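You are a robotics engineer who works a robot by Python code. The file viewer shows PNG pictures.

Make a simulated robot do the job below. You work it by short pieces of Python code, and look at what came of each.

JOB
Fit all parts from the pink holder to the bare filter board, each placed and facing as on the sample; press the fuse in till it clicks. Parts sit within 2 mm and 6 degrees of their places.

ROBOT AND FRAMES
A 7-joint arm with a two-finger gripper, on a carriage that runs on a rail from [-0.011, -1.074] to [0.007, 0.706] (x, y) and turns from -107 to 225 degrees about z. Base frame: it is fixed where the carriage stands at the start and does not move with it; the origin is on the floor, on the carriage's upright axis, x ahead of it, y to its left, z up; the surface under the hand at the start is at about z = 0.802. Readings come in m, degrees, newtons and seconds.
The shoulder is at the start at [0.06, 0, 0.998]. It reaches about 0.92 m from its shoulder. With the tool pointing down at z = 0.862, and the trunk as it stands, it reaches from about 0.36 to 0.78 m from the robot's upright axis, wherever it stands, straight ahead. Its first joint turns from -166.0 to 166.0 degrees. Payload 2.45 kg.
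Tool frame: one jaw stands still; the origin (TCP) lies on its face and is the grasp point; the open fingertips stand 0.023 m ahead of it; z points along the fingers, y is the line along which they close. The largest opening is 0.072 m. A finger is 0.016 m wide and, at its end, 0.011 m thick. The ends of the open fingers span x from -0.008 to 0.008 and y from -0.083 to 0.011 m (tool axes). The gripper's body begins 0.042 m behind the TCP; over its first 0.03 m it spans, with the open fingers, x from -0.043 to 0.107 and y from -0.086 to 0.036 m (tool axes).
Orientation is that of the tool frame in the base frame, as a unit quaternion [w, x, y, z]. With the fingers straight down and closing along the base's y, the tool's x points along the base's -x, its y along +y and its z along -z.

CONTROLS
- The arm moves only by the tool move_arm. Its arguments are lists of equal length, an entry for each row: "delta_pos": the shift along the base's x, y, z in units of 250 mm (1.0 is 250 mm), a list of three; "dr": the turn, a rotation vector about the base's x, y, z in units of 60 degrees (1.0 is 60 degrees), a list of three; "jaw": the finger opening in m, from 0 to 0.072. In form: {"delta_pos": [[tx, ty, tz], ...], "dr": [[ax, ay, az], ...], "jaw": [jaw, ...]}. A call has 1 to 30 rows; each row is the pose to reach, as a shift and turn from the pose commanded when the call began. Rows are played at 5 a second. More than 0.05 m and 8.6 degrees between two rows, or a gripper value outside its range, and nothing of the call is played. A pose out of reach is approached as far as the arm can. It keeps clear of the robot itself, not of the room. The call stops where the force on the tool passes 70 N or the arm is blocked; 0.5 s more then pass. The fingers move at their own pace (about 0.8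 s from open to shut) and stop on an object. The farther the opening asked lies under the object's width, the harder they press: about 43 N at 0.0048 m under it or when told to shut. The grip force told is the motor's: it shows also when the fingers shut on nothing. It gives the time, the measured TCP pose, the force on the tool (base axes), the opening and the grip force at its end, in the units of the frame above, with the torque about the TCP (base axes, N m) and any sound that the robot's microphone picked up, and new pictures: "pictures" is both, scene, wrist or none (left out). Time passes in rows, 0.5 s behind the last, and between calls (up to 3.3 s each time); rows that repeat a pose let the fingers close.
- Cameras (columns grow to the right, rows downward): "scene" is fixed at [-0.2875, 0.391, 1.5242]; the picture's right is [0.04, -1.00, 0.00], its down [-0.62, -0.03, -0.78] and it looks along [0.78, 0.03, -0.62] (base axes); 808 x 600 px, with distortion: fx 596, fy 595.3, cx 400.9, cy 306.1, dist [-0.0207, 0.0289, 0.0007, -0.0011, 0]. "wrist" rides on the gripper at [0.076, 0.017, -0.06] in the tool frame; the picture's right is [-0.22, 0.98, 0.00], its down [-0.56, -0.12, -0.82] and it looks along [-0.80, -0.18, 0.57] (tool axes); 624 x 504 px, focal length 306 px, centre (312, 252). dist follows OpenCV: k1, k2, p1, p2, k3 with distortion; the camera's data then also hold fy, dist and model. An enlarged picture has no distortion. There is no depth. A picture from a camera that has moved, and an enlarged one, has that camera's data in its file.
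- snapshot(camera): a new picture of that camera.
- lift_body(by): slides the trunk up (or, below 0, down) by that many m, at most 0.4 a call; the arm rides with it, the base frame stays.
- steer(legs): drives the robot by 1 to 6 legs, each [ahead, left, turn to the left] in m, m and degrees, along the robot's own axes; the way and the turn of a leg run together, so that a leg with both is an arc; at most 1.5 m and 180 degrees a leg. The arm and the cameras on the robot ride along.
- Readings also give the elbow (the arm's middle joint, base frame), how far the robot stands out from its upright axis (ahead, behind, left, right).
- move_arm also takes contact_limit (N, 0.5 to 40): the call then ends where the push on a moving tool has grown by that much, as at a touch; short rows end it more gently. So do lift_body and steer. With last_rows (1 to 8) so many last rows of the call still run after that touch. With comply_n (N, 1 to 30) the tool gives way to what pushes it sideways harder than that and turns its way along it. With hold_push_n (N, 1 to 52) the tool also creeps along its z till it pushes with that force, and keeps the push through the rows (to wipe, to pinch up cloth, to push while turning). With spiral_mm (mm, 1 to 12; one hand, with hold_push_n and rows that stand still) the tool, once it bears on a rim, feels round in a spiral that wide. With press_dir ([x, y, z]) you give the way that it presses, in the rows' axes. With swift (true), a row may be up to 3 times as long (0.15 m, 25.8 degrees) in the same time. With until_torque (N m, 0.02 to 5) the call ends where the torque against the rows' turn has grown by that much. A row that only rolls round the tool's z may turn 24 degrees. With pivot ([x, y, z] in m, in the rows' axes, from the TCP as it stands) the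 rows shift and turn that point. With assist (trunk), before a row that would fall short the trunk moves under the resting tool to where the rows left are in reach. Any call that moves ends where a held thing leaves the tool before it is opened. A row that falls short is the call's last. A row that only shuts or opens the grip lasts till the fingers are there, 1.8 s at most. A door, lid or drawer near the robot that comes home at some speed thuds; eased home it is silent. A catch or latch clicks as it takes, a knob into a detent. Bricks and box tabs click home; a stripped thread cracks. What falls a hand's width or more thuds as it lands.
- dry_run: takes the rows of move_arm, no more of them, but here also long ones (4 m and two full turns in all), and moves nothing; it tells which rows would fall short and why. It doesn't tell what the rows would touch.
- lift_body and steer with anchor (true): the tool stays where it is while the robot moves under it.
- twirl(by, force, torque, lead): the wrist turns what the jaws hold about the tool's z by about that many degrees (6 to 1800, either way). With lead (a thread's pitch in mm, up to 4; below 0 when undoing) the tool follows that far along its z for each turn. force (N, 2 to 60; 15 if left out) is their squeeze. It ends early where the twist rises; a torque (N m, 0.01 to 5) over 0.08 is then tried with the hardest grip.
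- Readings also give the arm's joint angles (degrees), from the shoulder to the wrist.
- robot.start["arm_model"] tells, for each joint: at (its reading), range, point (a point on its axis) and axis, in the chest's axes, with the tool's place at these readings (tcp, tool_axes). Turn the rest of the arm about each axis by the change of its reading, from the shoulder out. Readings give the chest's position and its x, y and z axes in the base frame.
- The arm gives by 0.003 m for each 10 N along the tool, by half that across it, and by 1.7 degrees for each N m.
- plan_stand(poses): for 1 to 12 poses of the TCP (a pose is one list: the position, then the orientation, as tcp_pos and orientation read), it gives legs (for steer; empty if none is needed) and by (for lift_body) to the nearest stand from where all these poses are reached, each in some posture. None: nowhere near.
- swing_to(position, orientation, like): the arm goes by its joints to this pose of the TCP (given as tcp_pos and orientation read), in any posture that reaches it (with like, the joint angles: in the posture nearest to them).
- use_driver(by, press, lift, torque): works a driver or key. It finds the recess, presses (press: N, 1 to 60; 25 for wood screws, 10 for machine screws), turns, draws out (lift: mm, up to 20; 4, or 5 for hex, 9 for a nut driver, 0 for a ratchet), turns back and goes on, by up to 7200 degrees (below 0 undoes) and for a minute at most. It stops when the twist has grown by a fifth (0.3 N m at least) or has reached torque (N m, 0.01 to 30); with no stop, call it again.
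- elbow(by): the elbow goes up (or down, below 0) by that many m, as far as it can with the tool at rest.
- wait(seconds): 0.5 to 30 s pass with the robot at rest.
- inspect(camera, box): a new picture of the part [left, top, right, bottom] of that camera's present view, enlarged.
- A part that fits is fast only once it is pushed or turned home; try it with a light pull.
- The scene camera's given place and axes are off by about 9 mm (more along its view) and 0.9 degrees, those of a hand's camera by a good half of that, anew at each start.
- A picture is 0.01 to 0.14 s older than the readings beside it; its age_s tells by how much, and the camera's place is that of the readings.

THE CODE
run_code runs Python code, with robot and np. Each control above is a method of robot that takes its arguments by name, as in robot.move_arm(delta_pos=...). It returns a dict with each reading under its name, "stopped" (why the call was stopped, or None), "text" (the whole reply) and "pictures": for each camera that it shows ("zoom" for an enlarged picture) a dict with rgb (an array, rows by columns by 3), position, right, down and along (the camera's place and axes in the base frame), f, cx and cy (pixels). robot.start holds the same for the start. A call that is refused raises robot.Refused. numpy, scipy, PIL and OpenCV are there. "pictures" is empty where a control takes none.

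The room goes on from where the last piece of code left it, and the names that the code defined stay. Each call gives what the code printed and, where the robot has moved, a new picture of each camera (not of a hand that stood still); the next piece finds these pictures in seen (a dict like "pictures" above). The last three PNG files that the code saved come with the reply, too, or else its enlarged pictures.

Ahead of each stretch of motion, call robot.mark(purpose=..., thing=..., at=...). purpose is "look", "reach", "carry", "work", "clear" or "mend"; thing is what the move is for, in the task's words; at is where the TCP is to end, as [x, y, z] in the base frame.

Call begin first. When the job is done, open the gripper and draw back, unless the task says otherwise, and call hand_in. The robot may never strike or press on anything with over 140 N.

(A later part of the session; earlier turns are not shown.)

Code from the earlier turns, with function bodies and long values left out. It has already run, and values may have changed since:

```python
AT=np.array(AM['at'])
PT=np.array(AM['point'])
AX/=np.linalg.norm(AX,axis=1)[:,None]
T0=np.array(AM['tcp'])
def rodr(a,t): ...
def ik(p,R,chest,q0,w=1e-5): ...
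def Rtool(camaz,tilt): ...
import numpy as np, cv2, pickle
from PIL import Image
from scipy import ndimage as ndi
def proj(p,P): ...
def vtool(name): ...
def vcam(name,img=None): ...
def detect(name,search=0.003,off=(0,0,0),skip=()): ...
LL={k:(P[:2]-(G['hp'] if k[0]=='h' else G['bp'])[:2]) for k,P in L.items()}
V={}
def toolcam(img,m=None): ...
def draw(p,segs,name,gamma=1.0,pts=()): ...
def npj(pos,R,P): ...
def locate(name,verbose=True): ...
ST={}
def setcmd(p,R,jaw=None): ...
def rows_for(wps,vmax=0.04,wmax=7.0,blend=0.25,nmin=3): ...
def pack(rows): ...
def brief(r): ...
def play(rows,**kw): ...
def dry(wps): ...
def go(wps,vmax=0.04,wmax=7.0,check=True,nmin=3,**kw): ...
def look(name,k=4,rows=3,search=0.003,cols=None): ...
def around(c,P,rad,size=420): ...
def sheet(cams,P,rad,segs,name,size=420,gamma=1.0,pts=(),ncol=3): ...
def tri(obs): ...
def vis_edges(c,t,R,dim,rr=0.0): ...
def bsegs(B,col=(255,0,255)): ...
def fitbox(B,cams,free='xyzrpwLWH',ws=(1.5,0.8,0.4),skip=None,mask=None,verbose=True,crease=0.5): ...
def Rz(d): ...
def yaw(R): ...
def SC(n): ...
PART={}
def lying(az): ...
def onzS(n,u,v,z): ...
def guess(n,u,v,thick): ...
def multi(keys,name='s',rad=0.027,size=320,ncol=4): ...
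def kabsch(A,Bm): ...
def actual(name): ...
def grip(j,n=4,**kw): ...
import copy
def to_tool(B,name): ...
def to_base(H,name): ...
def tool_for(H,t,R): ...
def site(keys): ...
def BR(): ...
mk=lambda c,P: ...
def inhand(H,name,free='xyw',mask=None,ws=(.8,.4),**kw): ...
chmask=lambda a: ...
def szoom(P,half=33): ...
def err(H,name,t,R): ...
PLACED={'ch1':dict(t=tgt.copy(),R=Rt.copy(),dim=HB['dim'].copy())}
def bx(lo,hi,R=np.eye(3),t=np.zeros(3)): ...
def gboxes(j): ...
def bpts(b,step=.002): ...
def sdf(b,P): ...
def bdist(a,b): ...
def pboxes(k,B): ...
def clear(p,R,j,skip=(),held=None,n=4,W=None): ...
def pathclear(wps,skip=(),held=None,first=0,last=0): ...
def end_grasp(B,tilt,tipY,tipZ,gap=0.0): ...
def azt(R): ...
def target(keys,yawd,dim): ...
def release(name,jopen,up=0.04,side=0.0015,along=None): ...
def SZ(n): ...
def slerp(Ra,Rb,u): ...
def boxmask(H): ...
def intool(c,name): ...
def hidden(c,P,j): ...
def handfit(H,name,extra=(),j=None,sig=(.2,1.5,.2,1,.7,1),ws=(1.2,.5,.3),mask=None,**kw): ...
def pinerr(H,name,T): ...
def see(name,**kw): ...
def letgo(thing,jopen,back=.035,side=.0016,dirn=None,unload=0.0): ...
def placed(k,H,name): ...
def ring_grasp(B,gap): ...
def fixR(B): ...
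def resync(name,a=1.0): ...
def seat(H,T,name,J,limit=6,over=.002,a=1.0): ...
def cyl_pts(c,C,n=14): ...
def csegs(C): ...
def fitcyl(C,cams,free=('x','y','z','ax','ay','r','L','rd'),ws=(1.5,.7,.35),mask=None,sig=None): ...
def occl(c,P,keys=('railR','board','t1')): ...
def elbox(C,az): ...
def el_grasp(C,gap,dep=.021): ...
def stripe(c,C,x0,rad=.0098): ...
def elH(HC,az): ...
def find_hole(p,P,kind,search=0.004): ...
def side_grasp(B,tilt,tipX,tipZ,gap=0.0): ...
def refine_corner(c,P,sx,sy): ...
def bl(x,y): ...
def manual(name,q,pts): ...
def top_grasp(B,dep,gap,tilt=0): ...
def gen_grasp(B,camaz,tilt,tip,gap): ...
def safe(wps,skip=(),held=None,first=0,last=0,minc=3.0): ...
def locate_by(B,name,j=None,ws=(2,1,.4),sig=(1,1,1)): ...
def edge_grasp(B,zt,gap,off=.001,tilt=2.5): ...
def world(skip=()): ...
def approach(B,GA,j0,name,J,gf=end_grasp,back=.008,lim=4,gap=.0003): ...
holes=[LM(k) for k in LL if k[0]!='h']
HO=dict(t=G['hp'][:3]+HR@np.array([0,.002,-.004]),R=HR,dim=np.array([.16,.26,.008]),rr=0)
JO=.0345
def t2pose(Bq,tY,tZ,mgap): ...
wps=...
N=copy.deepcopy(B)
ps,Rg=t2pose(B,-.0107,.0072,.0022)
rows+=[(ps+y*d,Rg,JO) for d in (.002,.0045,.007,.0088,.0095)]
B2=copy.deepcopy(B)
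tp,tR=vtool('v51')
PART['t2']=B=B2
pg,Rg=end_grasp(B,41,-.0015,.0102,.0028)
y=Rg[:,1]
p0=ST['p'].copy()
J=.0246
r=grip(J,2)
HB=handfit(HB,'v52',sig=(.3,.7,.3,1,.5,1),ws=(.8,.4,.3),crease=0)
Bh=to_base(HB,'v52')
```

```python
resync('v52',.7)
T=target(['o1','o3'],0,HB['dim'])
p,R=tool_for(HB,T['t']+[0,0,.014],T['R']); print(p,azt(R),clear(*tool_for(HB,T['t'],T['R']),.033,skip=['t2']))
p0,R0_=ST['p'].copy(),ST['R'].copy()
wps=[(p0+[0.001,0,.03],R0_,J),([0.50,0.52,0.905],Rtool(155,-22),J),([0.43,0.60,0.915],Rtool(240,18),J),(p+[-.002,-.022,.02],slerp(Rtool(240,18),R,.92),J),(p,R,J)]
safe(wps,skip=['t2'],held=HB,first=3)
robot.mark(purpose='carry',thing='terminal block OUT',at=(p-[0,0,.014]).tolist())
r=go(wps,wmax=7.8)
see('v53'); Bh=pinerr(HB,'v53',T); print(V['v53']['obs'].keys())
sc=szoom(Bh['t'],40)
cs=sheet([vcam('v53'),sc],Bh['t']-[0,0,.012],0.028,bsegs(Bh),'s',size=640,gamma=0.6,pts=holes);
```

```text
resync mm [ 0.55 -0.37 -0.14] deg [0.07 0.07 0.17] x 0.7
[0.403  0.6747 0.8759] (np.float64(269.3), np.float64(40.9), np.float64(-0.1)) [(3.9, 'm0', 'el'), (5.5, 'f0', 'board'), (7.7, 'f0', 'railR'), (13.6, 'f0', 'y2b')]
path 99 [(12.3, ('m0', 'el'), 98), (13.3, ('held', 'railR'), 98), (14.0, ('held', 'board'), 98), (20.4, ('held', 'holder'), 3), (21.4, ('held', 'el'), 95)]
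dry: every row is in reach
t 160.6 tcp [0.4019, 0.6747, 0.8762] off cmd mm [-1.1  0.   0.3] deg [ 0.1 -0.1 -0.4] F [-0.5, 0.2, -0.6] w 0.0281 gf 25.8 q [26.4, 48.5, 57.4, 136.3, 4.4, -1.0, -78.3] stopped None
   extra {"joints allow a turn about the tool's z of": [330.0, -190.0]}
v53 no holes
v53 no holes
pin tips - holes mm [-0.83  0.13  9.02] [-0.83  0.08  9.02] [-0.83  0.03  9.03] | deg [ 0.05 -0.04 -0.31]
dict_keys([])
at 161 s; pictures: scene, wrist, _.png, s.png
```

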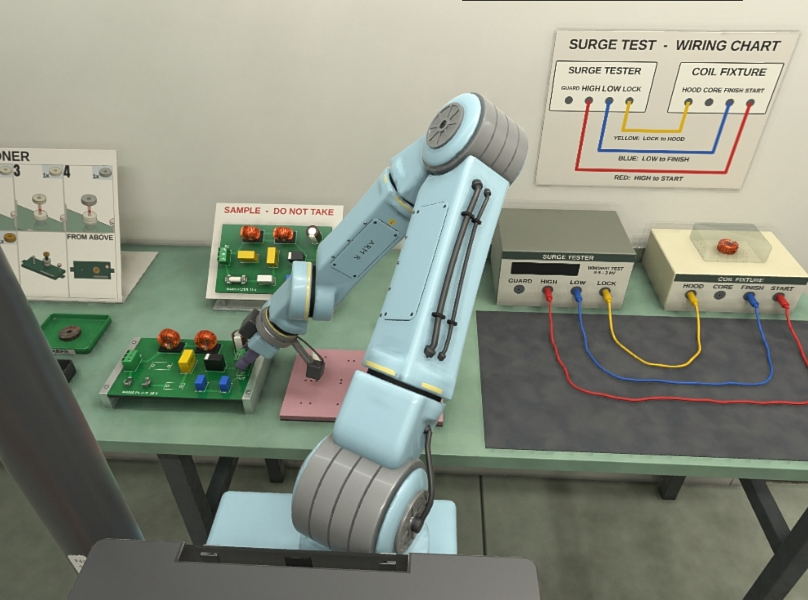

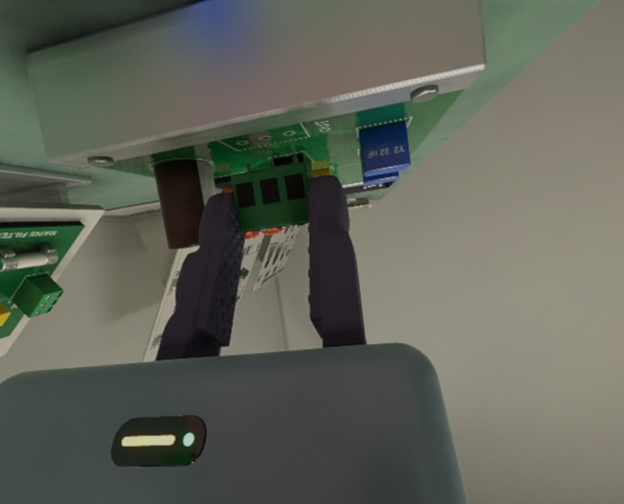

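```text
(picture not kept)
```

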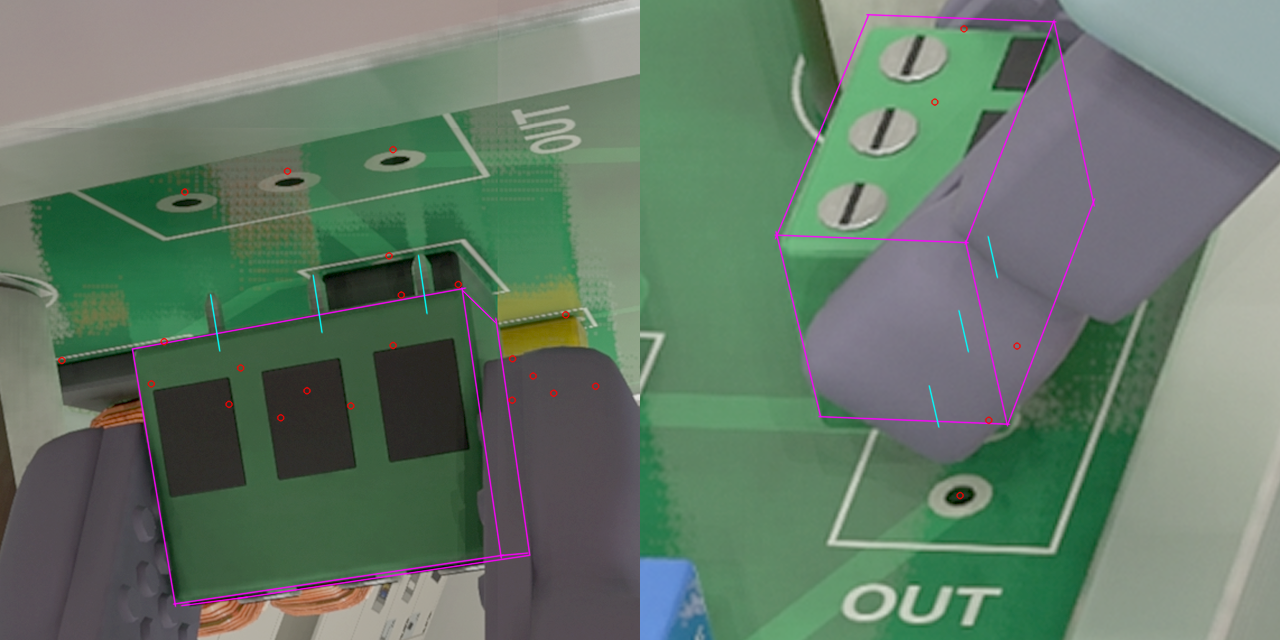

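```python
import io,contextlib
def relocate(name):
    best=None
    for dz in (0,-.0007,.0007,-.0014,.0014):
        V[name]['d'][:]=0; V[name]['d'][2]=dz; V[name]['obs']={}
        with contextlib.redirect_stdout(io.StringIO()): detect(name,.003)
        if best is None or len(V[name]['obs'])>len(best[1]): best=(dz,dict(V[name]['obs']))
    V[name]['d'][:]=0; V[name]['d'][2]=best[0]; V[name]['obs']=best[1]; locate(name); detect(name,.0015); locate(name); print(V[name]['obs'].keys())
def scene_check(H,name,sc):
    Bh=to_base(H,name); N=copy.deepcopy(Bh); tp,tR=vtool(name); ct=intool(sc,name); j=ST['r']['grip_width']
    fitbox(N,[sc],'xy',ws=(1.5,.7,.3),sig=(1,1),mask=lambda c,P: hidden(ct,tR.T@(P-tp),j),verbose=False); d=N['t']-Bh['t']; print('scene says part is off the model by mm',np.round(d*1e3,2)); return d
relocate('v53'); Bh=pinerr(HB,'v53',T); d=scene_check(HB,'v53',sc)
cs=sheet([vcam('v53'),sc],Bh['t']-[0,0,.012],0.028,bsegs(Bh),'s',size=560,gamma=0.6,pts=holes);
```

```text
v53 3 rms mm 0.008 d [ 0.09  0.01 -0.96] [-0.01  0.02 -0.  ]
v53 3 holes; offset mm [0.0057 0.0036 0.    ] sd [0.0069 0.0178 0.    ]
v53 3 rms mm 0.007 d [ 0.09  0.02 -0.96] [-0.01  0.01  0.  ]
dict_keys(['o1', 'o2', 'o3'])
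pin tips - holes mm [-0.74  0.15  8.05] [-0.74  0.1   8.06] [-0.75  0.04  8.06] | deg [ 0.05 -0.03 -0.31]
scene says part is off the model by mm [-0.39 -0.08  0.  ]
at 161 s; pictures: s.png
```

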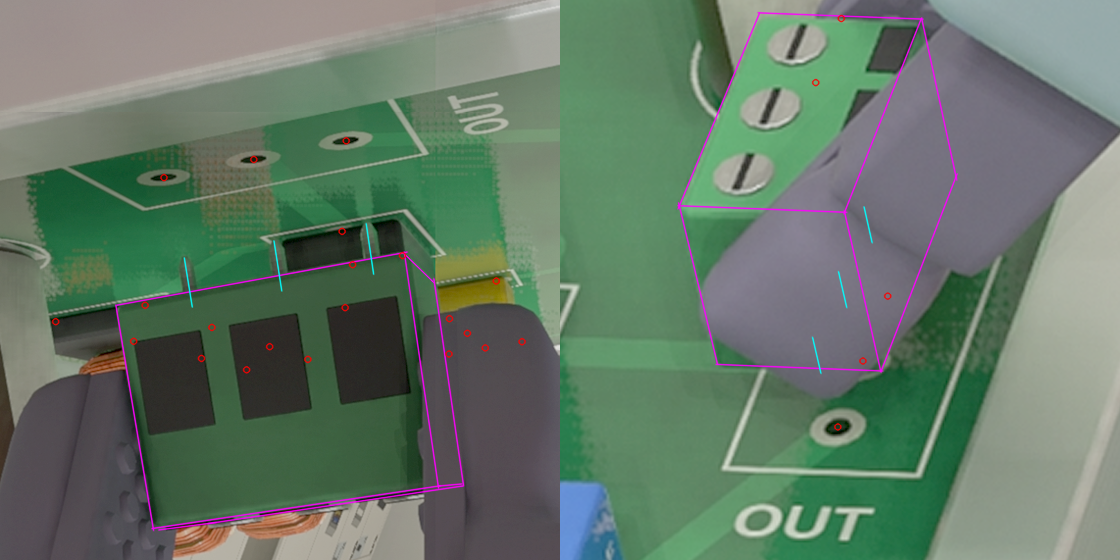

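```python
resync('v53',.6)
p,R=tool_for(HB,T['t']+[0,0,.0085],T['R'])
r=go([(p,R,J)],vmax=.008)
look('v54',rows=2); relocate('v54'); Bh=pinerr(HB,'v54',T)
sc=szoom(Bh['t'],40); d=scene_check(HB,'v54',sc)
cs=sheet([vcam('v54'),sc],Bh['t']-[0,0,.012],0.026,bsegs(Bh),'s',size=560,gamma=0.6,pts=holes);
```

```text
resync mm [-0.85  0.15 -0.96] deg [ 0.05 -0.03 -0.31] x 0.6
dry: every row is in reach
t 161.5 tcp [0.4026, 0.6751, 0.8709] off cmd mm [-0.4  0.4  0.5] deg [0.  0.  0.3] F [-0.6, 0.1, 0.1] w 0.0281 gf 25.2 q [26.1, 49.1, 56.9, 136.1, 3.8, -1.1, -78.7] stopped None
   extra {"joints allow a turn about the tool's z of": [330.0, -190.0]}
v54 2 holes; offset mm [-0.7241  0.8106  0.    ] sd [0.048  0.0926 0.    ]
v54 2 rms mm 0.010 d [ 0.9   0.02 -0.24] [-0.   -0.07  0.01]
v54 2 rms mm 0.010 d [ 0.9   0.02 -0.24] [-0.   -0.07  0.01]
v54 2 holes; offset mm [ 0.0003 -0.0041  0.    ] sd [0.0235 0.0442 0.    ]
v54 2 rms mm 0.009 d [ 0.85 -0.14 -0.19] [-0.   -0.06  0.01]
dict_keys(['o1', 'o3'])
pin tips - holes mm [-0.12  0.45  3.67] [-0.12  0.49  3.67] [-0.12  0.53  3.68] | deg [-0.02 -0.04  0.25]
scene says part is off the model by mm [-0.17 -0.69  0.  ]
at 162 s; pictures: scene, wrist, _.png, s.png
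```

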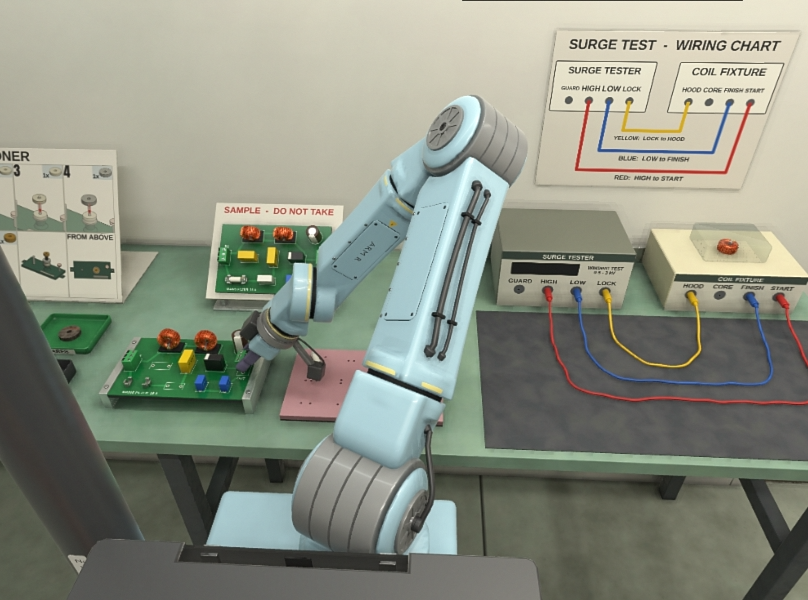

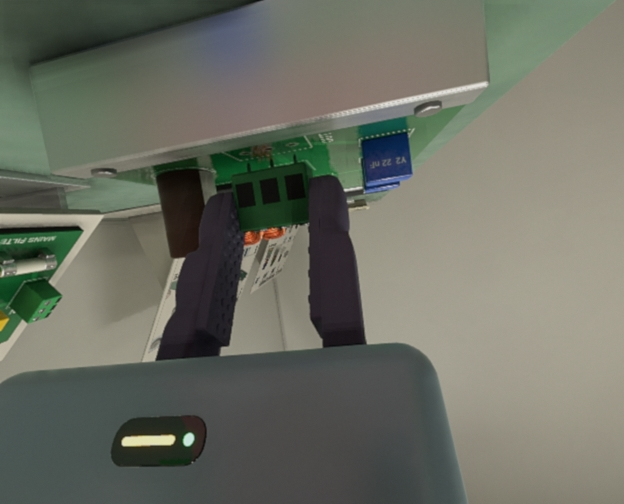

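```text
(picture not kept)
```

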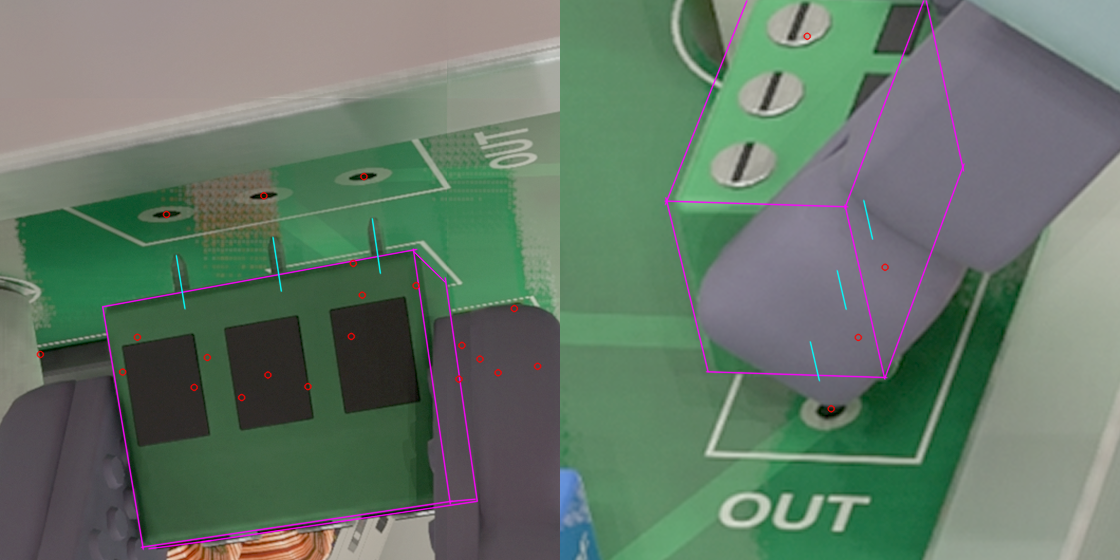

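```python
V['v54']['d'][:3]+=np.array([-.00015,-.00062,.0001])
THING='terminal block OUT'
r=seat(HB,T,'v54',J,limit=5,a=.6)
look('v55',rows=2); Bh=pinerr(HB,'v55',T)
sc=szoom(Bh['t'],40)
sheet([vcam('v55'),sc],T['t']-[0,0,.006],0.026,bsegs(dict(T,rr=.0008)),'s',size=560,gamma=0.6);
```

```text
resync mm [-0.22 -0.18  0.27] deg [-0.02 -0.04  0.25] x 0.6
t 163.7 tcp [0.4035, 0.6733, 0.8624] off cmd mm [0. 0. 0.] deg [0. 0. 0.] F [0.2, -0.1, -0.1] w 0.0281 gf 25.7 q [25.4, 50.3, 55.8, 135.9, 3.5, -2.2, -78.7] stopped stopped in row 8: the force on the tool changed by as much as was asked; the commanded pose now lies on the row's line, as far along as the tool got
   extra {"joints allow a turn about the tool's z of": [320.0, -190.0], 'stopped in row 8': "the force on the tool changed by as much as was asked; the commanded pose now lies on the row's line, as far along as the tool got"}
v55 no holes
pin tips - holes mm [ 0.32 -1.35 -4.99] [ 0.32 -1.3  -4.98] [ 0.32 -1.26 -4.98] | deg [ 0.   -0.04  0.26]
at 164 s; pictures: scene, wrist, _.png, s.png
```

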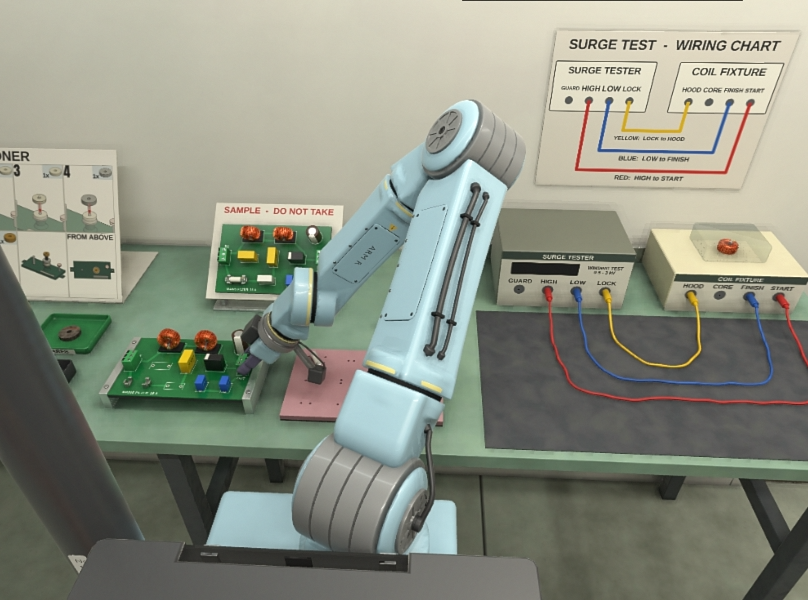

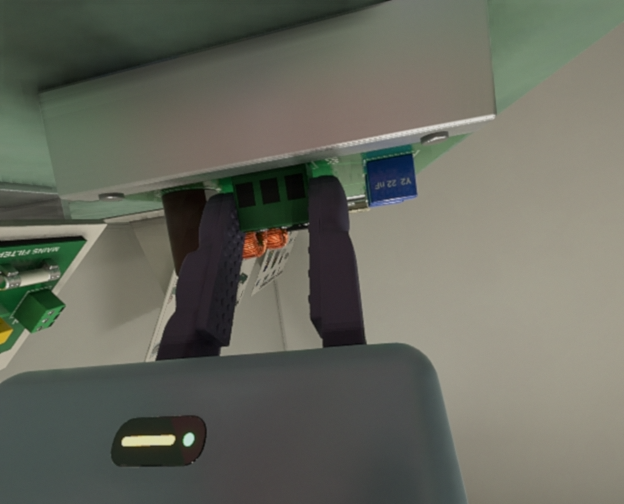

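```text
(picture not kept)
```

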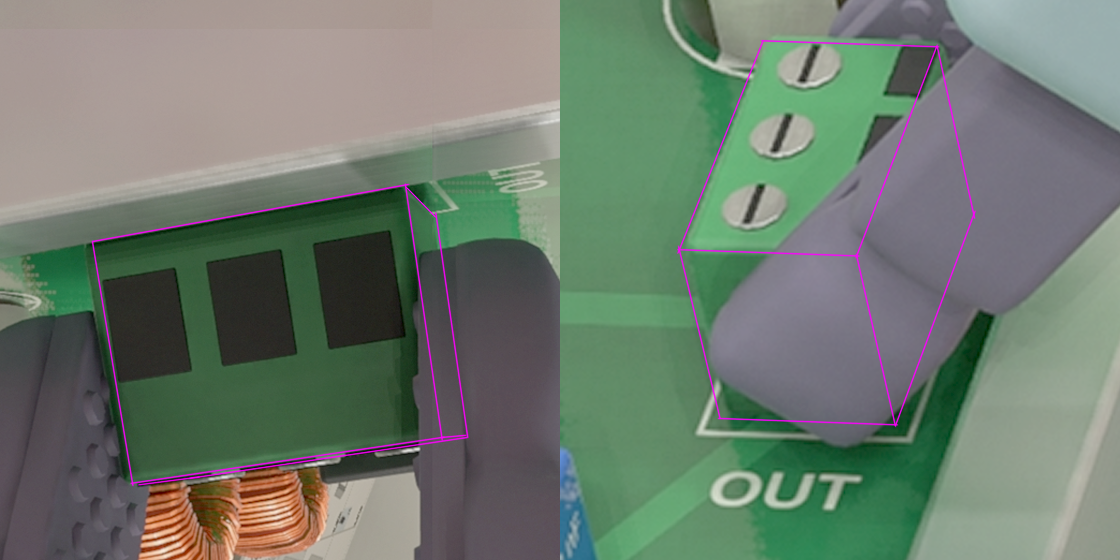

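```python
PLACED['t2']=target(['o1','o3'],0,HB['dim']); PART.pop('t2')
B=PART['res']; B['pins']=[(-.011,0),(.011,0)]; print(LL['ra']-LL['rb'])
cams=[SZ('b'),vcam('v1'),vcam('v2'),vcam('v50')]
tp,tR=vtool('v50')
fitbox(B,cams,'xyzwLWH',ws=(1,.5,.3),mask=lambda c,P: c['position'][0]>.45 and hidden(intool(c,'v50'),tR.T@(P-tp),JO))
sheet(cams,B['t'],0.026,bsegs(B),'s',size=340,ncol=4,gamma=.8)
T=target(['ra','rb'],-90,B['dim'])
for tl in (38,41,44):
    p,R=end_grasp(B,tl,-.0028,.009,.002); print(tl,azt(R),clear(p,R,.036,skip=['res'],n=4))
    p,R=end_grasp(T,tl,-.0028,.009,.002); print('   put',azt(R),clear(p,R,.034,skip=['res']))
```

```text
[-0.     0.022]
n 475 med mm 0.053 t [0.5792 0.4634 0.8058] dim [28.02 11.29 24.05] X [ 0.088 -0.996  0.   ] Z [0.996 0.088 0.   ]
38 (np.float64(185.0), np.float64(-52.0), np.float64(-0.0)) [(-7.3, 'wrist', 'sample'), (2.6, 'f0', 'table'), (15.1, 'wrist', 'sampleparts'), (16.9, 'motor', 'table')]
   put (np.float64(179.3), np.float64(38.0), np.float64(0.0)) [(4.1, 'f0', 'board'), (10.8, 'm0', 'y2a'), (11.0, 'f0', 'clips'), (26.3, 'm0', 'x2a')]
41 (np.float64(185.0), np.float64(-49.0), np.float64(-0.0)) [(-6.8, 'wrist', 'sample'), (2.9, 'f0', 'table'), (15.1, 'wrist', 'sampleparts'), (21.1, 'motor', 'table')]
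   put (np.float64(179.3), np.float64(41.0), np.float64(0.0)) [(3.8, 'f0', 'board'), (10.8, 'm0', 'y2a'), (11.0, 'f0', 'clips'), (26.6, 'm0', 'x2a')]
44 (np.float64(185.0), np.float64(-46.0), np.float64(-0.0)) [(-7.1, 'wrist', 'sample'), (3.2, 'f0', 'table'), (15.1, 'wrist', 'sampleparts'), (23.7, 'disk', 'sample')]
   put (np.float64(179.3), np.float64(44.0), np.float64(0.0)) [(3.4, 'f0', 'board'), (10.8, 'm0', 'y2a'), (11.0, 'f0', 'clips'), (26.9, 'm0', 'x2a')]
at 164 s; pictures: s.png
```

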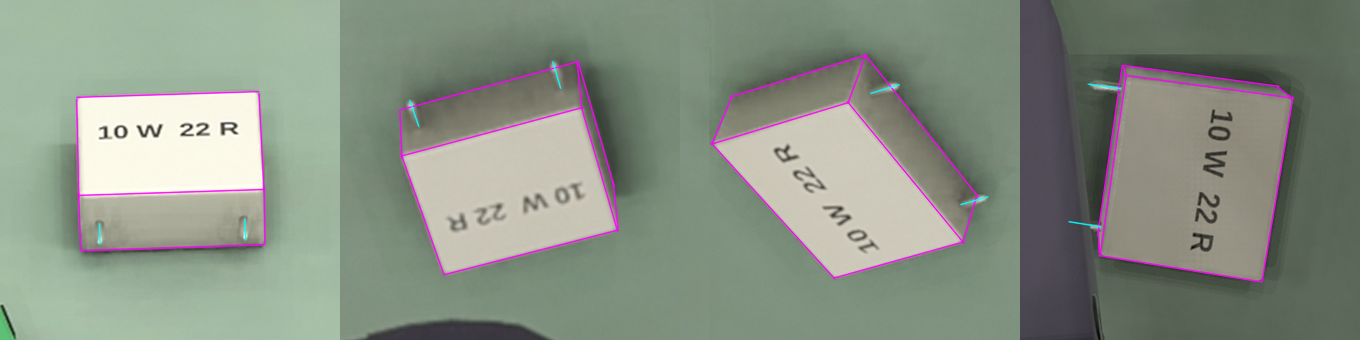

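```python
GRs=(90,-54,(-.0028,.009))
for tl in (-52,-54,-56):
    p,R=gen_grasp(B,90,tl,(-.0028,.009),.002); print(tl,azt(R),clear(p,R,.036,skip=['res'],n=4))
    p,R=gen_grasp(T,90,tl,(-.0028,.009),.002); print('   put',azt(R),clear(p,R,.034,skip=['res']))
r=letgo('terminal block OUT',.0322,back=.036,side=.0018,dirn=[0,-.45,1])
pg,Rg=gen_grasp(B,*GRs,.003); pre=pg+[0,0,.03]
wps=[(np.array([.47,.57,.925]),Rtool(310,25),.034),(pre+[-.015,0.005,.02],slerp(Rtool(310,25),Rg,.9),.036),(pre,Rg,.036)]
safe(wps); dry(wps)
pp,Rp=gen_grasp(T,*GRs,.0)
dry(wps+[(pre+[0,0,.03],Rg,.03),(np.array([.47,.65,.95]),Rtool(2,-10),.03),(pp+[0,0,.04],Rp,.03),(pp,Rp,.03)])
```

```text
-52 (np.float64(5.0), np.float64(38.0), np.float64(0.0)) [(4.0, 'f0', 'table'), (10.2, 'cam', 'table'), (19.4, 'body', 'sample'), (28.9, 'wrist', 'sample')]
   put (np.float64(359.3), np.float64(-52.0), np.float64(0.0)) [(2.7, 'f0', 'board'), (9.0, 'm0', 'clips'), (12.8, 'f0', 'y2a'), (27.6, 'f0', 'x2a')]
-54 (np.float64(5.0), np.float64(36.0), np.float64(0.0)) [(4.2, 'f0', 'table'), (15.0, 'cam', 'table'), (20.1, 'body', 'sample'), (30.6, 'wrist', 'sample')]
   put (np.float64(359.3), np.float64(-54.0), np.float64(0.0)) [(2.5, 'f0', 'board'), (9.0, 'm0', 'clips'), (12.8, 'f0', 'y2a'), (27.8, 'f0', 'x2a')]
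-56 (np.float64(5.0), np.float64(34.0), np.float64(0.0)) [(4.4, 'f0', 'table'), (19.0, 'cam', 'table'), (21.0, 'body', 'sample'), (32.0, 'wrist', 'sample')]
   put (np.float64(359.3), np.float64(-56.0), np.float64(0.0)) [(2.4, 'f0', 'board'), (9.0, 'm0', 'clips'), (12.8, 'f0', 'y2a'), (28.0, 'f0', 'x2a')]
t 165.6 tcp [0.401, 0.6609, 0.8954] off cmd mm [-0.7  2.4  0.2] deg [-0.1 -0.2 -0.6] F [-0.1, 0.2, -0.2] w 0.0319 gf 0.0 q [30.8, 46.0, 60.6, 136.9, 2.8, 3.0, -78.5] stopped None
   extra {"joints allow a turn about the tool's z of": [340.0, -170.0]}
path 53 [(20.6, ('m0', 'el'), 0), (22.7, ('f0', 'res'), 52), (23.8, ('f0', 't2'), 0), (28.0, ('body', 'sampleparts'), 42), (30.6, ('body', 'sample'), 52)]
dry: would fall short: row 15, 16, 17 (row 15: joint 7 at its end (1 is at the shoulder); short by 0.018 m and 5.0 degrees; another posture of the arm reaches the last pose; with assist the robot looks for a place from which the rows are in reach)
dry: would fall short: row 8, 9 (row 8: joint 7 at its end (1 is at the shoulder); short by 0.031 m and 10.0 degrees; another posture of the arm reaches the last pose; with assist the robot looks for a place from which the rows are in reach)
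at 166 s; pictures: scene, wrist
```

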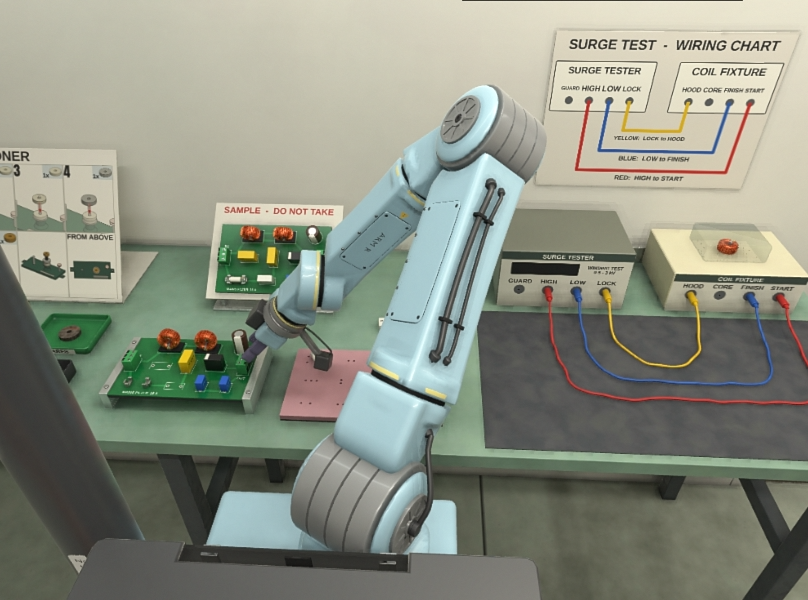

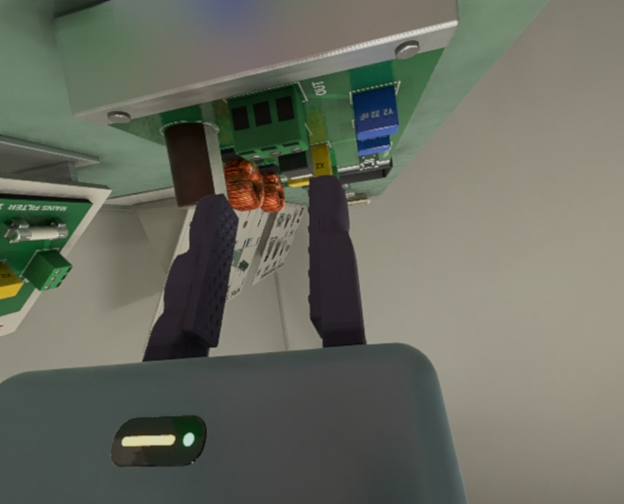

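```python
def fkax(q,chest):
    R=np.eye(3);t=np.zeros(3);pts=[];axs=[]
    for i in range(7):
        pts.append(R@PT[i]+t); axs.append(R@AX[i])
        Ri=rodr(AX[i],np.radians(q[i]-AT[i])); t=t+R@(PT[i]-Ri@PT[i]); R=R@Ri
    C=Rz(-.38); return np.array(pts)@C.T+chest,np.array(axs)@C.T,C@(R@T0+t)+chest
CH=np.array([0.0045,0.4515,0.9975])
q=ST['r']['joint angles']; pts,axs,tcp=fkax(q,CH); print(tcp,ST['r']['tcp_pos'])
Wc=pts[5]; sc=szoom(Wc,75)
segs=[(Wc-axs[4]*.15,Wc,(255,0,0)),(Wc-axs[5]*.06,Wc,(0,255,0)),(Wc,Wc+axs[5]*.06,(255,255,0)),(Wc,Wc+axs[6]*.18,(0,0,255))]
d=Wc-sc['position']; d/=np.linalg.norm(d); e1=np.cross(d,[0,0,1]); e1/=np.linalg.norm(e1); e2=np.cross(d,e1)
for rad in (.05,.065):
    ring=[Wc+rad*(np.cos(a)*e1+np.sin(a)*e2) for a in np.linspace(0,2*np.pi,49)]; segs+=[(a,b) for a,b in zip(ring,ring[1:])]
draw(sc,segs,'s'); print('axis6 . view',axs[5]@d)
pA,RA=end_grasp(B,42,-.0028,.009,.002)
qA,e=ik(Rz(.38)@(pA-CH),Rz(.38)@RA,np.zeros(3),np.array([-5,65,0,70,-42,120,-40.])); print(np.round(qA),e); pts,axs,_=fkax(qA,CH); print(pts[5],axs[4:7])
print('wrist centre to card',sdf(world()['sample'],pts[5][None]),sdf(world()['sampleparts'],pts[5][None]))
```

```text
[0.4009 0.6609 0.8942] [0.401, 0.6609, 0.8954]
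axis6 . view -0.0591144628908743
[ -4.  67.   0.  63. -43. 122. -43.] 6.92804422206094e-07
[0.7263 0.4925 0.9455] [[ 0.771   0.0498 -0.6349]
 [-0.0305  0.6308 -0.7754]
 [-0.7403 -0.0654 -0.6691]]
wrist centre to card [0.0694] [0.0825]
at 166 s; pictures: s.png
```

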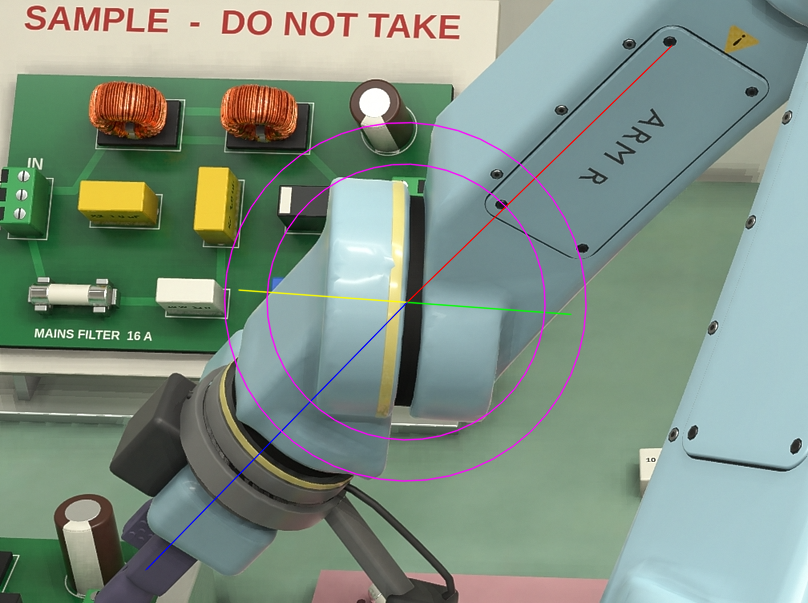

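```python
_gb=globals().get('_gb',gboxes)
def gboxes(j):
    g=_gb(j); g['wrist']=bx([-.053,-.053,-.225],[.053,.053,-.115]); return g
GRs=(41,-.0028,.009)
pg,Rg=end_grasp(B,*GRs,.003); print(clear(pg,Rg,.036,skip=['res']))
pre=pg+[0.002,-.002,.028]
wps=[(np.array([.47,.55,.925]),Rtool(235,5),.034),(pre+[-.02,-.008,.03],slerp(Rtool(235,5),Rg,.8),.036),(pre,Rg,.036)]
safe(wps,minc=5)
robot.mark(purpose='reach',thing='resistor',at=pg.tolist())
r=go(wps)
see('v56')
tp,tR=vtool('v56'); N=copy.deepcopy(B); fitbox(N,[vcam('v56')],'xyw',ws=(1.5,.6,.3),crease=0,mask=lambda c,P: hidden(intool(c,'v56'),tR.T@(P-tp),.036)); print((N['t']-B['t'])*1e3)
sheet([vcam('v56')],B['t'],0.03,bsegs(B),'s',gamma=.8,size=500);
```

```text
[(2.9, 'f0', 'table'), (4.6, 'wrist', 'sample'), (21.1, 'motor', 'table'), (22.4, 'disk', 'sample')]
path 63 [(6.2, ('wrist', 'sample'), 61), (19.1, ('f0', 'res'), 62), (21.0, ('m0', 'el'), 0), (22.5, ('wrist', 'sampleparts'), 56), (23.8, ('f0', 't2'), 0)]
dry: every row is in reach
t 170.1 tcp [0.594, 0.4811, 0.8516] off cmd mm [-0.   1.5 -0.1] deg [-0.6 -0.2  0. ] F [0.7, 0.3, 1.3] w 0.0354 gf 0.0 q [-7.4, 65.3, -7.1, 61.7, -42.5, 127.9, -50.2] stopped None
   extra {"joints allow a turn about the tool's z of": [280.0, -140.0]}
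v56 no holes
v56 no holes
n 62 med mm 0.017 t [0.5787 0.4628 0.8058] dim [28.02 11.29 24.05] X [ 0.087 -0.996  0.   ] Z [0.996 0.087 0.   ]
[-0.5128 -0.5772  0.    ]
at 170 s; pictures: scene, wrist, _.png, s.png
```

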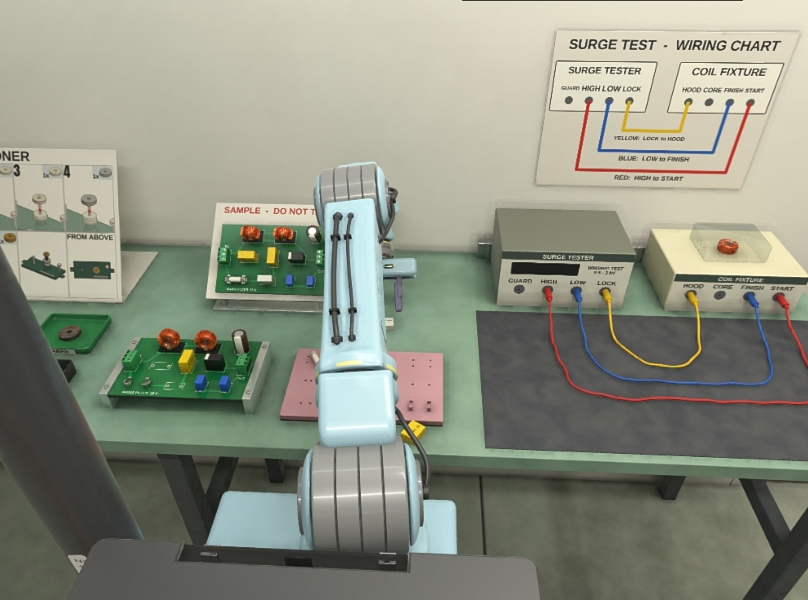

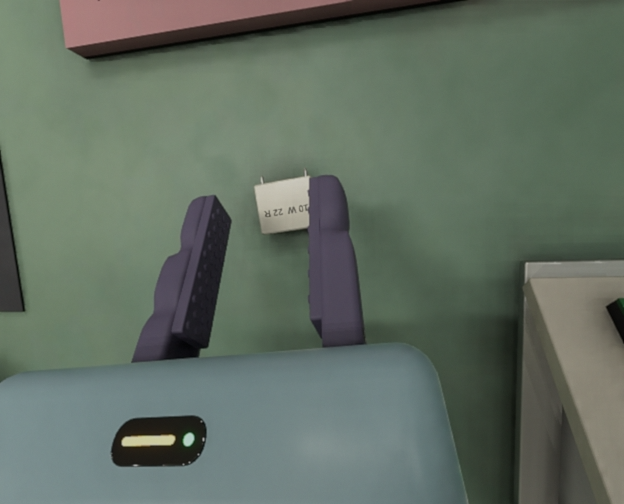

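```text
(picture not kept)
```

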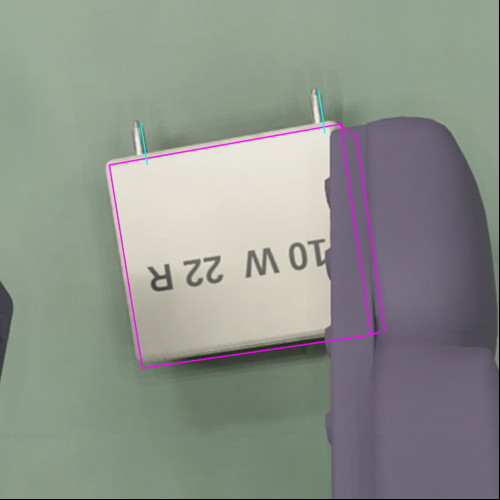

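```python
V['v56']['d'][:3]-=N['t']-B['t']
resync('v56',.6)
pg,Rg=end_grasp(B,*GRs,.0003); y=Rg[:,1]
r=go([(pg+y*.0022+[0,0,.010],Rg,.036),(pg+y*.0018+[0,0,.001],Rg,.036),(pg,Rg,.0325)],vmax=.008,contact_limit=4)
assert not r['stopped']
J=.024; r=grip(J,2); look('v57')
HB=to_tool(B,'v57'); HB['t'][1]=-HB['dim'][0]/2+.0003
HB=handfit(HB,'v57',sig=(.7,.7,.7,.7,.3,.7),ws=(1.2,.5,.3),crease=0)
Bh=to_base(HB,'v57'); cs=sheet([vcam('v57')],Bh['t'],0.024,bsegs(Bh),'s',size=700,gamma=1); print(HB['t'],Bh['t']-B['t'])
```

```text
resync mm [-0.5   2.41  0.01] deg [-0.52 -0.2   0.05] x 0.6
dry: every row is in reach
t 172.0 tcp [0.592, 0.48, 0.8248] off cmd mm [-0.3  1.1  1.1] deg [ 0.1 -0.  -0.1] F [0.2, 0.6, 0.9] w 0.0319 gf 0.1 q [-6.9, 67.8, -6.7, 61.4, -40.2, 124.4, -48.4] stopped None
   extra {"joints allow a turn about the tool's z of": [280.0, -140.0]}
t 173.2 tcp [0.592, 0.48, 0.8248] off cmd mm [-0.3  1.1  1.1] deg [ 0.1 -0.  -0.1] F [-0.3, 0.7, 0.1] w 0.0269 gf 25.7 q [-6.9, 67.8, -6.7, 61.4, -40.2, 124.4, -48.4] stopped None
   extra {'mean force': [0.06, 0.21, 0.0], "joints allow a turn about the tool's z of": [280.0, -140.0]}
v57 no holes
n 49 med mm 0.043 t [-0.004  -0.0138  0.0231] dim [28.02 11.29 24.05] X [ 0.001 -1.    -0.001] Z [-0.657  0.    -0.754]
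in-hand shift mm [ 0.74 -0.05  0.15] deg [ 0.01  0.   -0.02]
[-0.004  -0.0138  0.0231] [-0.0007  0.0011  0.0005]
at 173 s; pictures: scene, wrist, _.png, s.png
```

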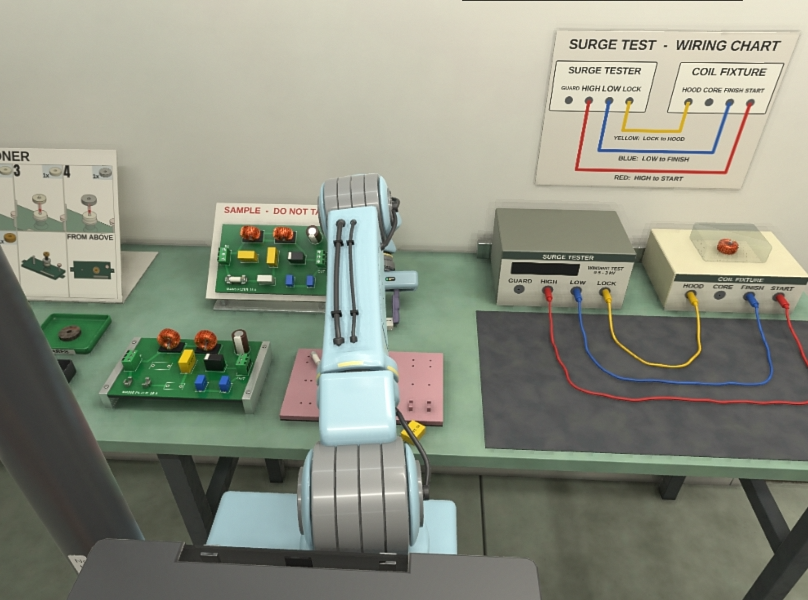

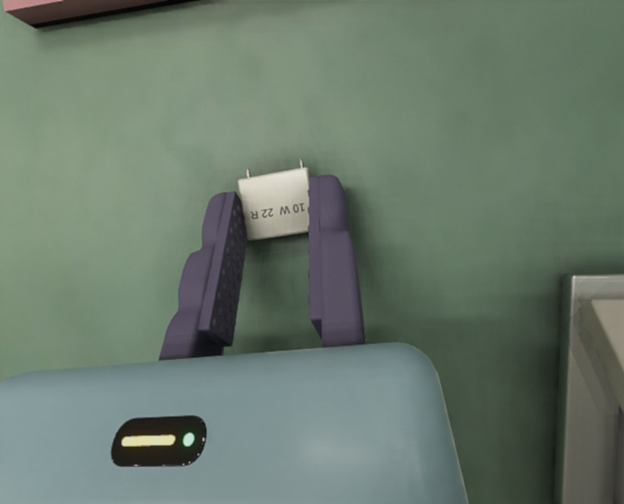

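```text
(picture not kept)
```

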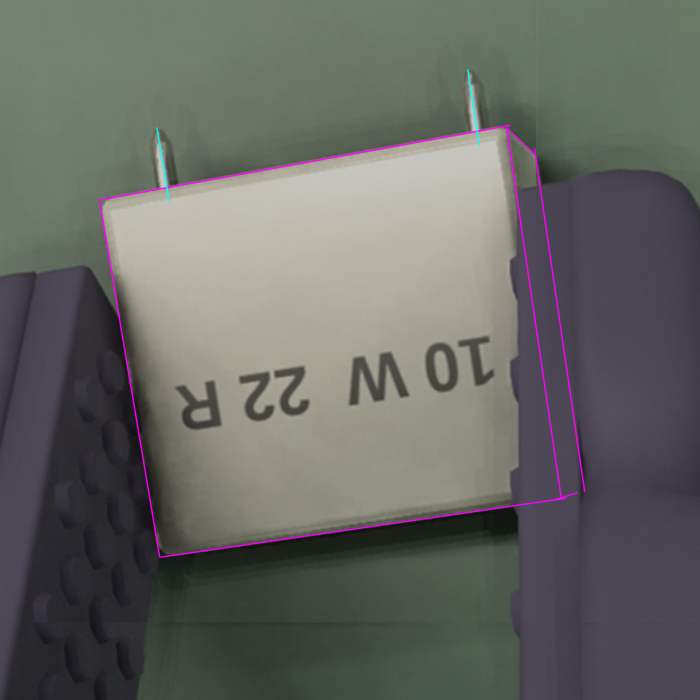

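```python
def pinfit(H,apply=True,show=True):
    c=toolcam(V[list(V)[-1]]['m']); mid=H['t']-H['R'][:,2]*H['dim'][2]/2; u,v=proj(c,mid)[0]/4
    q=toolcam(robot.inspect(camera='wrist',box=[int(u-52),int(v-42),int(u+52),int(v+42)])['pictures']['zoom'])
    xs=np.arange(-.002,.002,.00002); zs=np.arange(.0019,.0034,.00005); cen=[]; ims=[]
    for p in (H['pins'][0],H['pins'][-1]):
        Xg,Zg=np.meshgrid(xs,zs); P=np.c_[p[0]+Xg.ravel(),np.full(Xg.size,p[1]),-H['dim'][2]/2-Zg.ravel()]@H['R'].T+H['t']; U=proj(q,P)-.5
        im=np.stack([ndi.map_coordinates(q['rgb'][...,k].astype(float),[U[:,1],U[:,0]],order=1) for k in range(3)],1).reshape(*Xg.shape,3); ims.append(im)
        pr=im.mean(0); chrom=(pr[:,1]-pr[:,0])/pr.sum(1); bg=np.median(np.r_[chrom[:25],chrom[-25:]]); d=np.abs(chrom-bg); th=.5*np.median(d[80:120]); m=np.nonzero(d>th)[0]; m=m[(m>45)&(m<155)]
        cen.append((xs[m[0]]+xs[m[-1]])/2); print('pin centre mm %.3f width %.2f'%(cen[-1]*1e3,(xs[m[-1]]-xs[m[0]])*1e3))
    pitch=H['pins'][-1][0]-H['pins'][0][0]; s=(pitch+cen[1]-cen[0])/pitch; pc=mid+H['R'][:,0]*np.mean(cen); d=pc-q['position']; new=q['position']+d/s; print('shift mm',np.round((new-mid)*1e3,2),'along ray %.2f'%(np.linalg.norm(d)*(1/s-1)*1e3))
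    Image.fromarray(cv2.resize(np.hstack(ims).astype(np.uint8),None,fx=2,fy=4)).save('s.png')
    return new-mid
dpin=pinfit(HB)
```

```text
pin centre mm 0.010 width 1.14
pin centre mm 0.120 width 1.16
shift mm [ 0.38  0.09 -0.47] along ray -0.63
at 173 s; pictures: s.png
```

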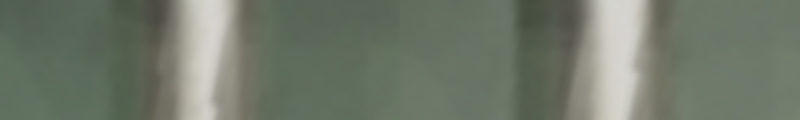

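```python
HB['t']=HB['t']+.7*dpin
T=target(['ra','rb'],-90,HB['dim'])
p,R=tool_for(HB,T['t']+[0,0,.015],T['R']); print(p,azt(R),clear(*tool_for(HB,T['t'],T['R']),.033,skip=['res']))
p0,R0_=ST['p'].copy(),ST['R'].copy()
wps=[(p0+[-.006,-.001,.03],R0_,J),([0.50,0.55,0.915],Rtool(183,-22),J),([0.40,0.73,0.93],Rtool(181,18),J),(p+[-.004,-.008,.022],slerp(Rtool(181,18),R,.92),J),(p,R,J)]
safe(wps,skip=['res'],held=HB,first=3)
robot.mark(purpose='carry',thing='resistor',at=(p-[0,0,.015]).tolist())
r=go(wps)
look('v58'); relocate('v58'); Bh=pinerr(HB,'v58',T)
sc=szoom(Bh['t'],40)
cs=sheet([vcam('v58'),sc],Bh['t']-[0,0,.014],0.03,bsegs(Bh),'s',size=640,gamma=0.6,pts=holes);
```

```text
[0.355  0.8093 0.8755] (np.float64(179.4), np.float64(41.1), np.float64(0.0)) [(4.2, 'f0', 'board'), (9.5, 'm0', 'y2a'), (13.3, 'f0', 'clips'), (26.5, 'm0', 'x2a')]
path 63 [(8.1, ('wrist', 'sample'), 3), (11.6, ('wrist', 'sampleparts'), 10), (14.7, ('f0', 'clips'), 62), (15.0, ('held', 'board'), 62), (18.0, ('m0', 'y2a'), 60)]
dry: every row is in reach
t 177.1 tcp [0.3552, 0.8082, 0.8775] off cmd mm [ 0.2 -1.1  2. ] deg [0.  0.1 0.1] F [-0.2, -0.5, -0.4] w 0.0269 gf 25.7 q [-105.3, 48.9, -54.2, 127.6, -4.2, 1.5, 72.6] stopped None
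   extra {"joints allow a turn about the tool's z of": [120.0, -320.0]}
v58 2 holes; offset mm [ 2.5205 -1.2004  0.    ] sd [0.0023 0.3088 0.    ]
v58 2 rms mm 0.008 d [ 0.66  0.34 -0.98] [ 0.02 -0.01  0.02]
v58 3 rms mm 0.006 d [ 0.83  0.34 -1.04] [ 0.01 -0.04 -0.06]
v58 3 holes; offset mm [ 0.0053 -0.0033  0.    ] sd [0.0128 0.0088 0.    ]
v58 3 rms mm 0.006 d [ 0.84  0.33 -1.05] [ 0.01 -0.04 -0.06]
dict_keys(['x1b', 'ra', 'rb'])
pin tips - holes mm [ 1.18 -0.39 10.62] [ 1.19 -0.39 10.6 ] | deg [0.05 0.01 0.03]
at 177 s; pictures: scene, wrist, _.png, s.png
```

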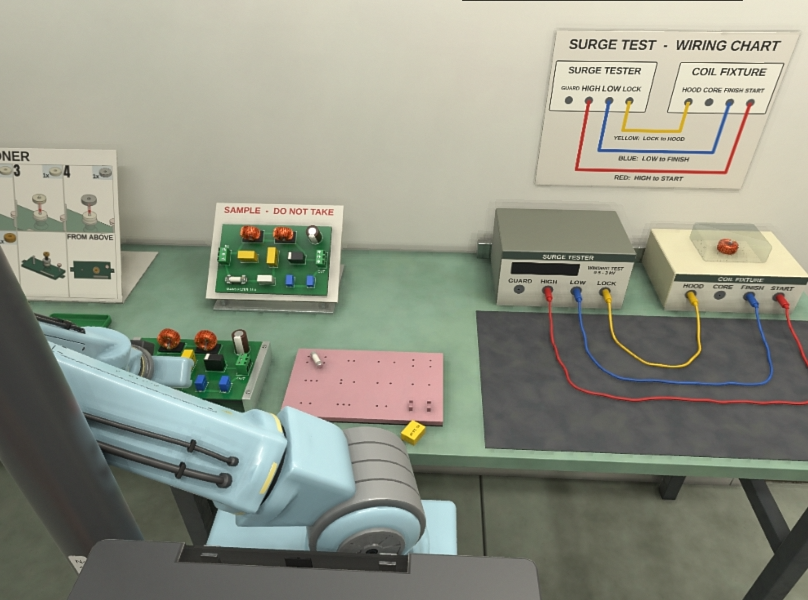

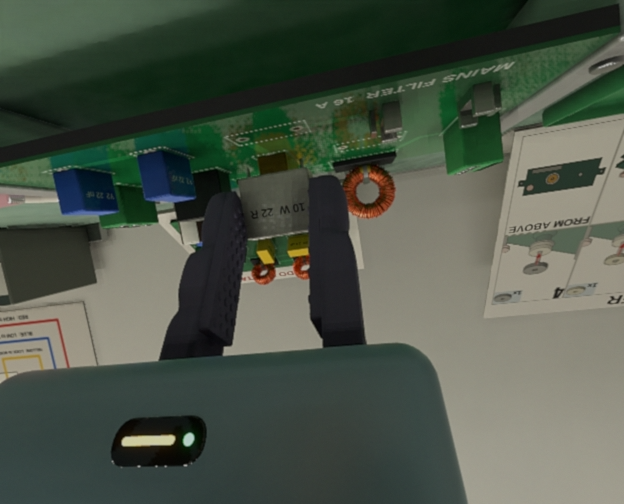

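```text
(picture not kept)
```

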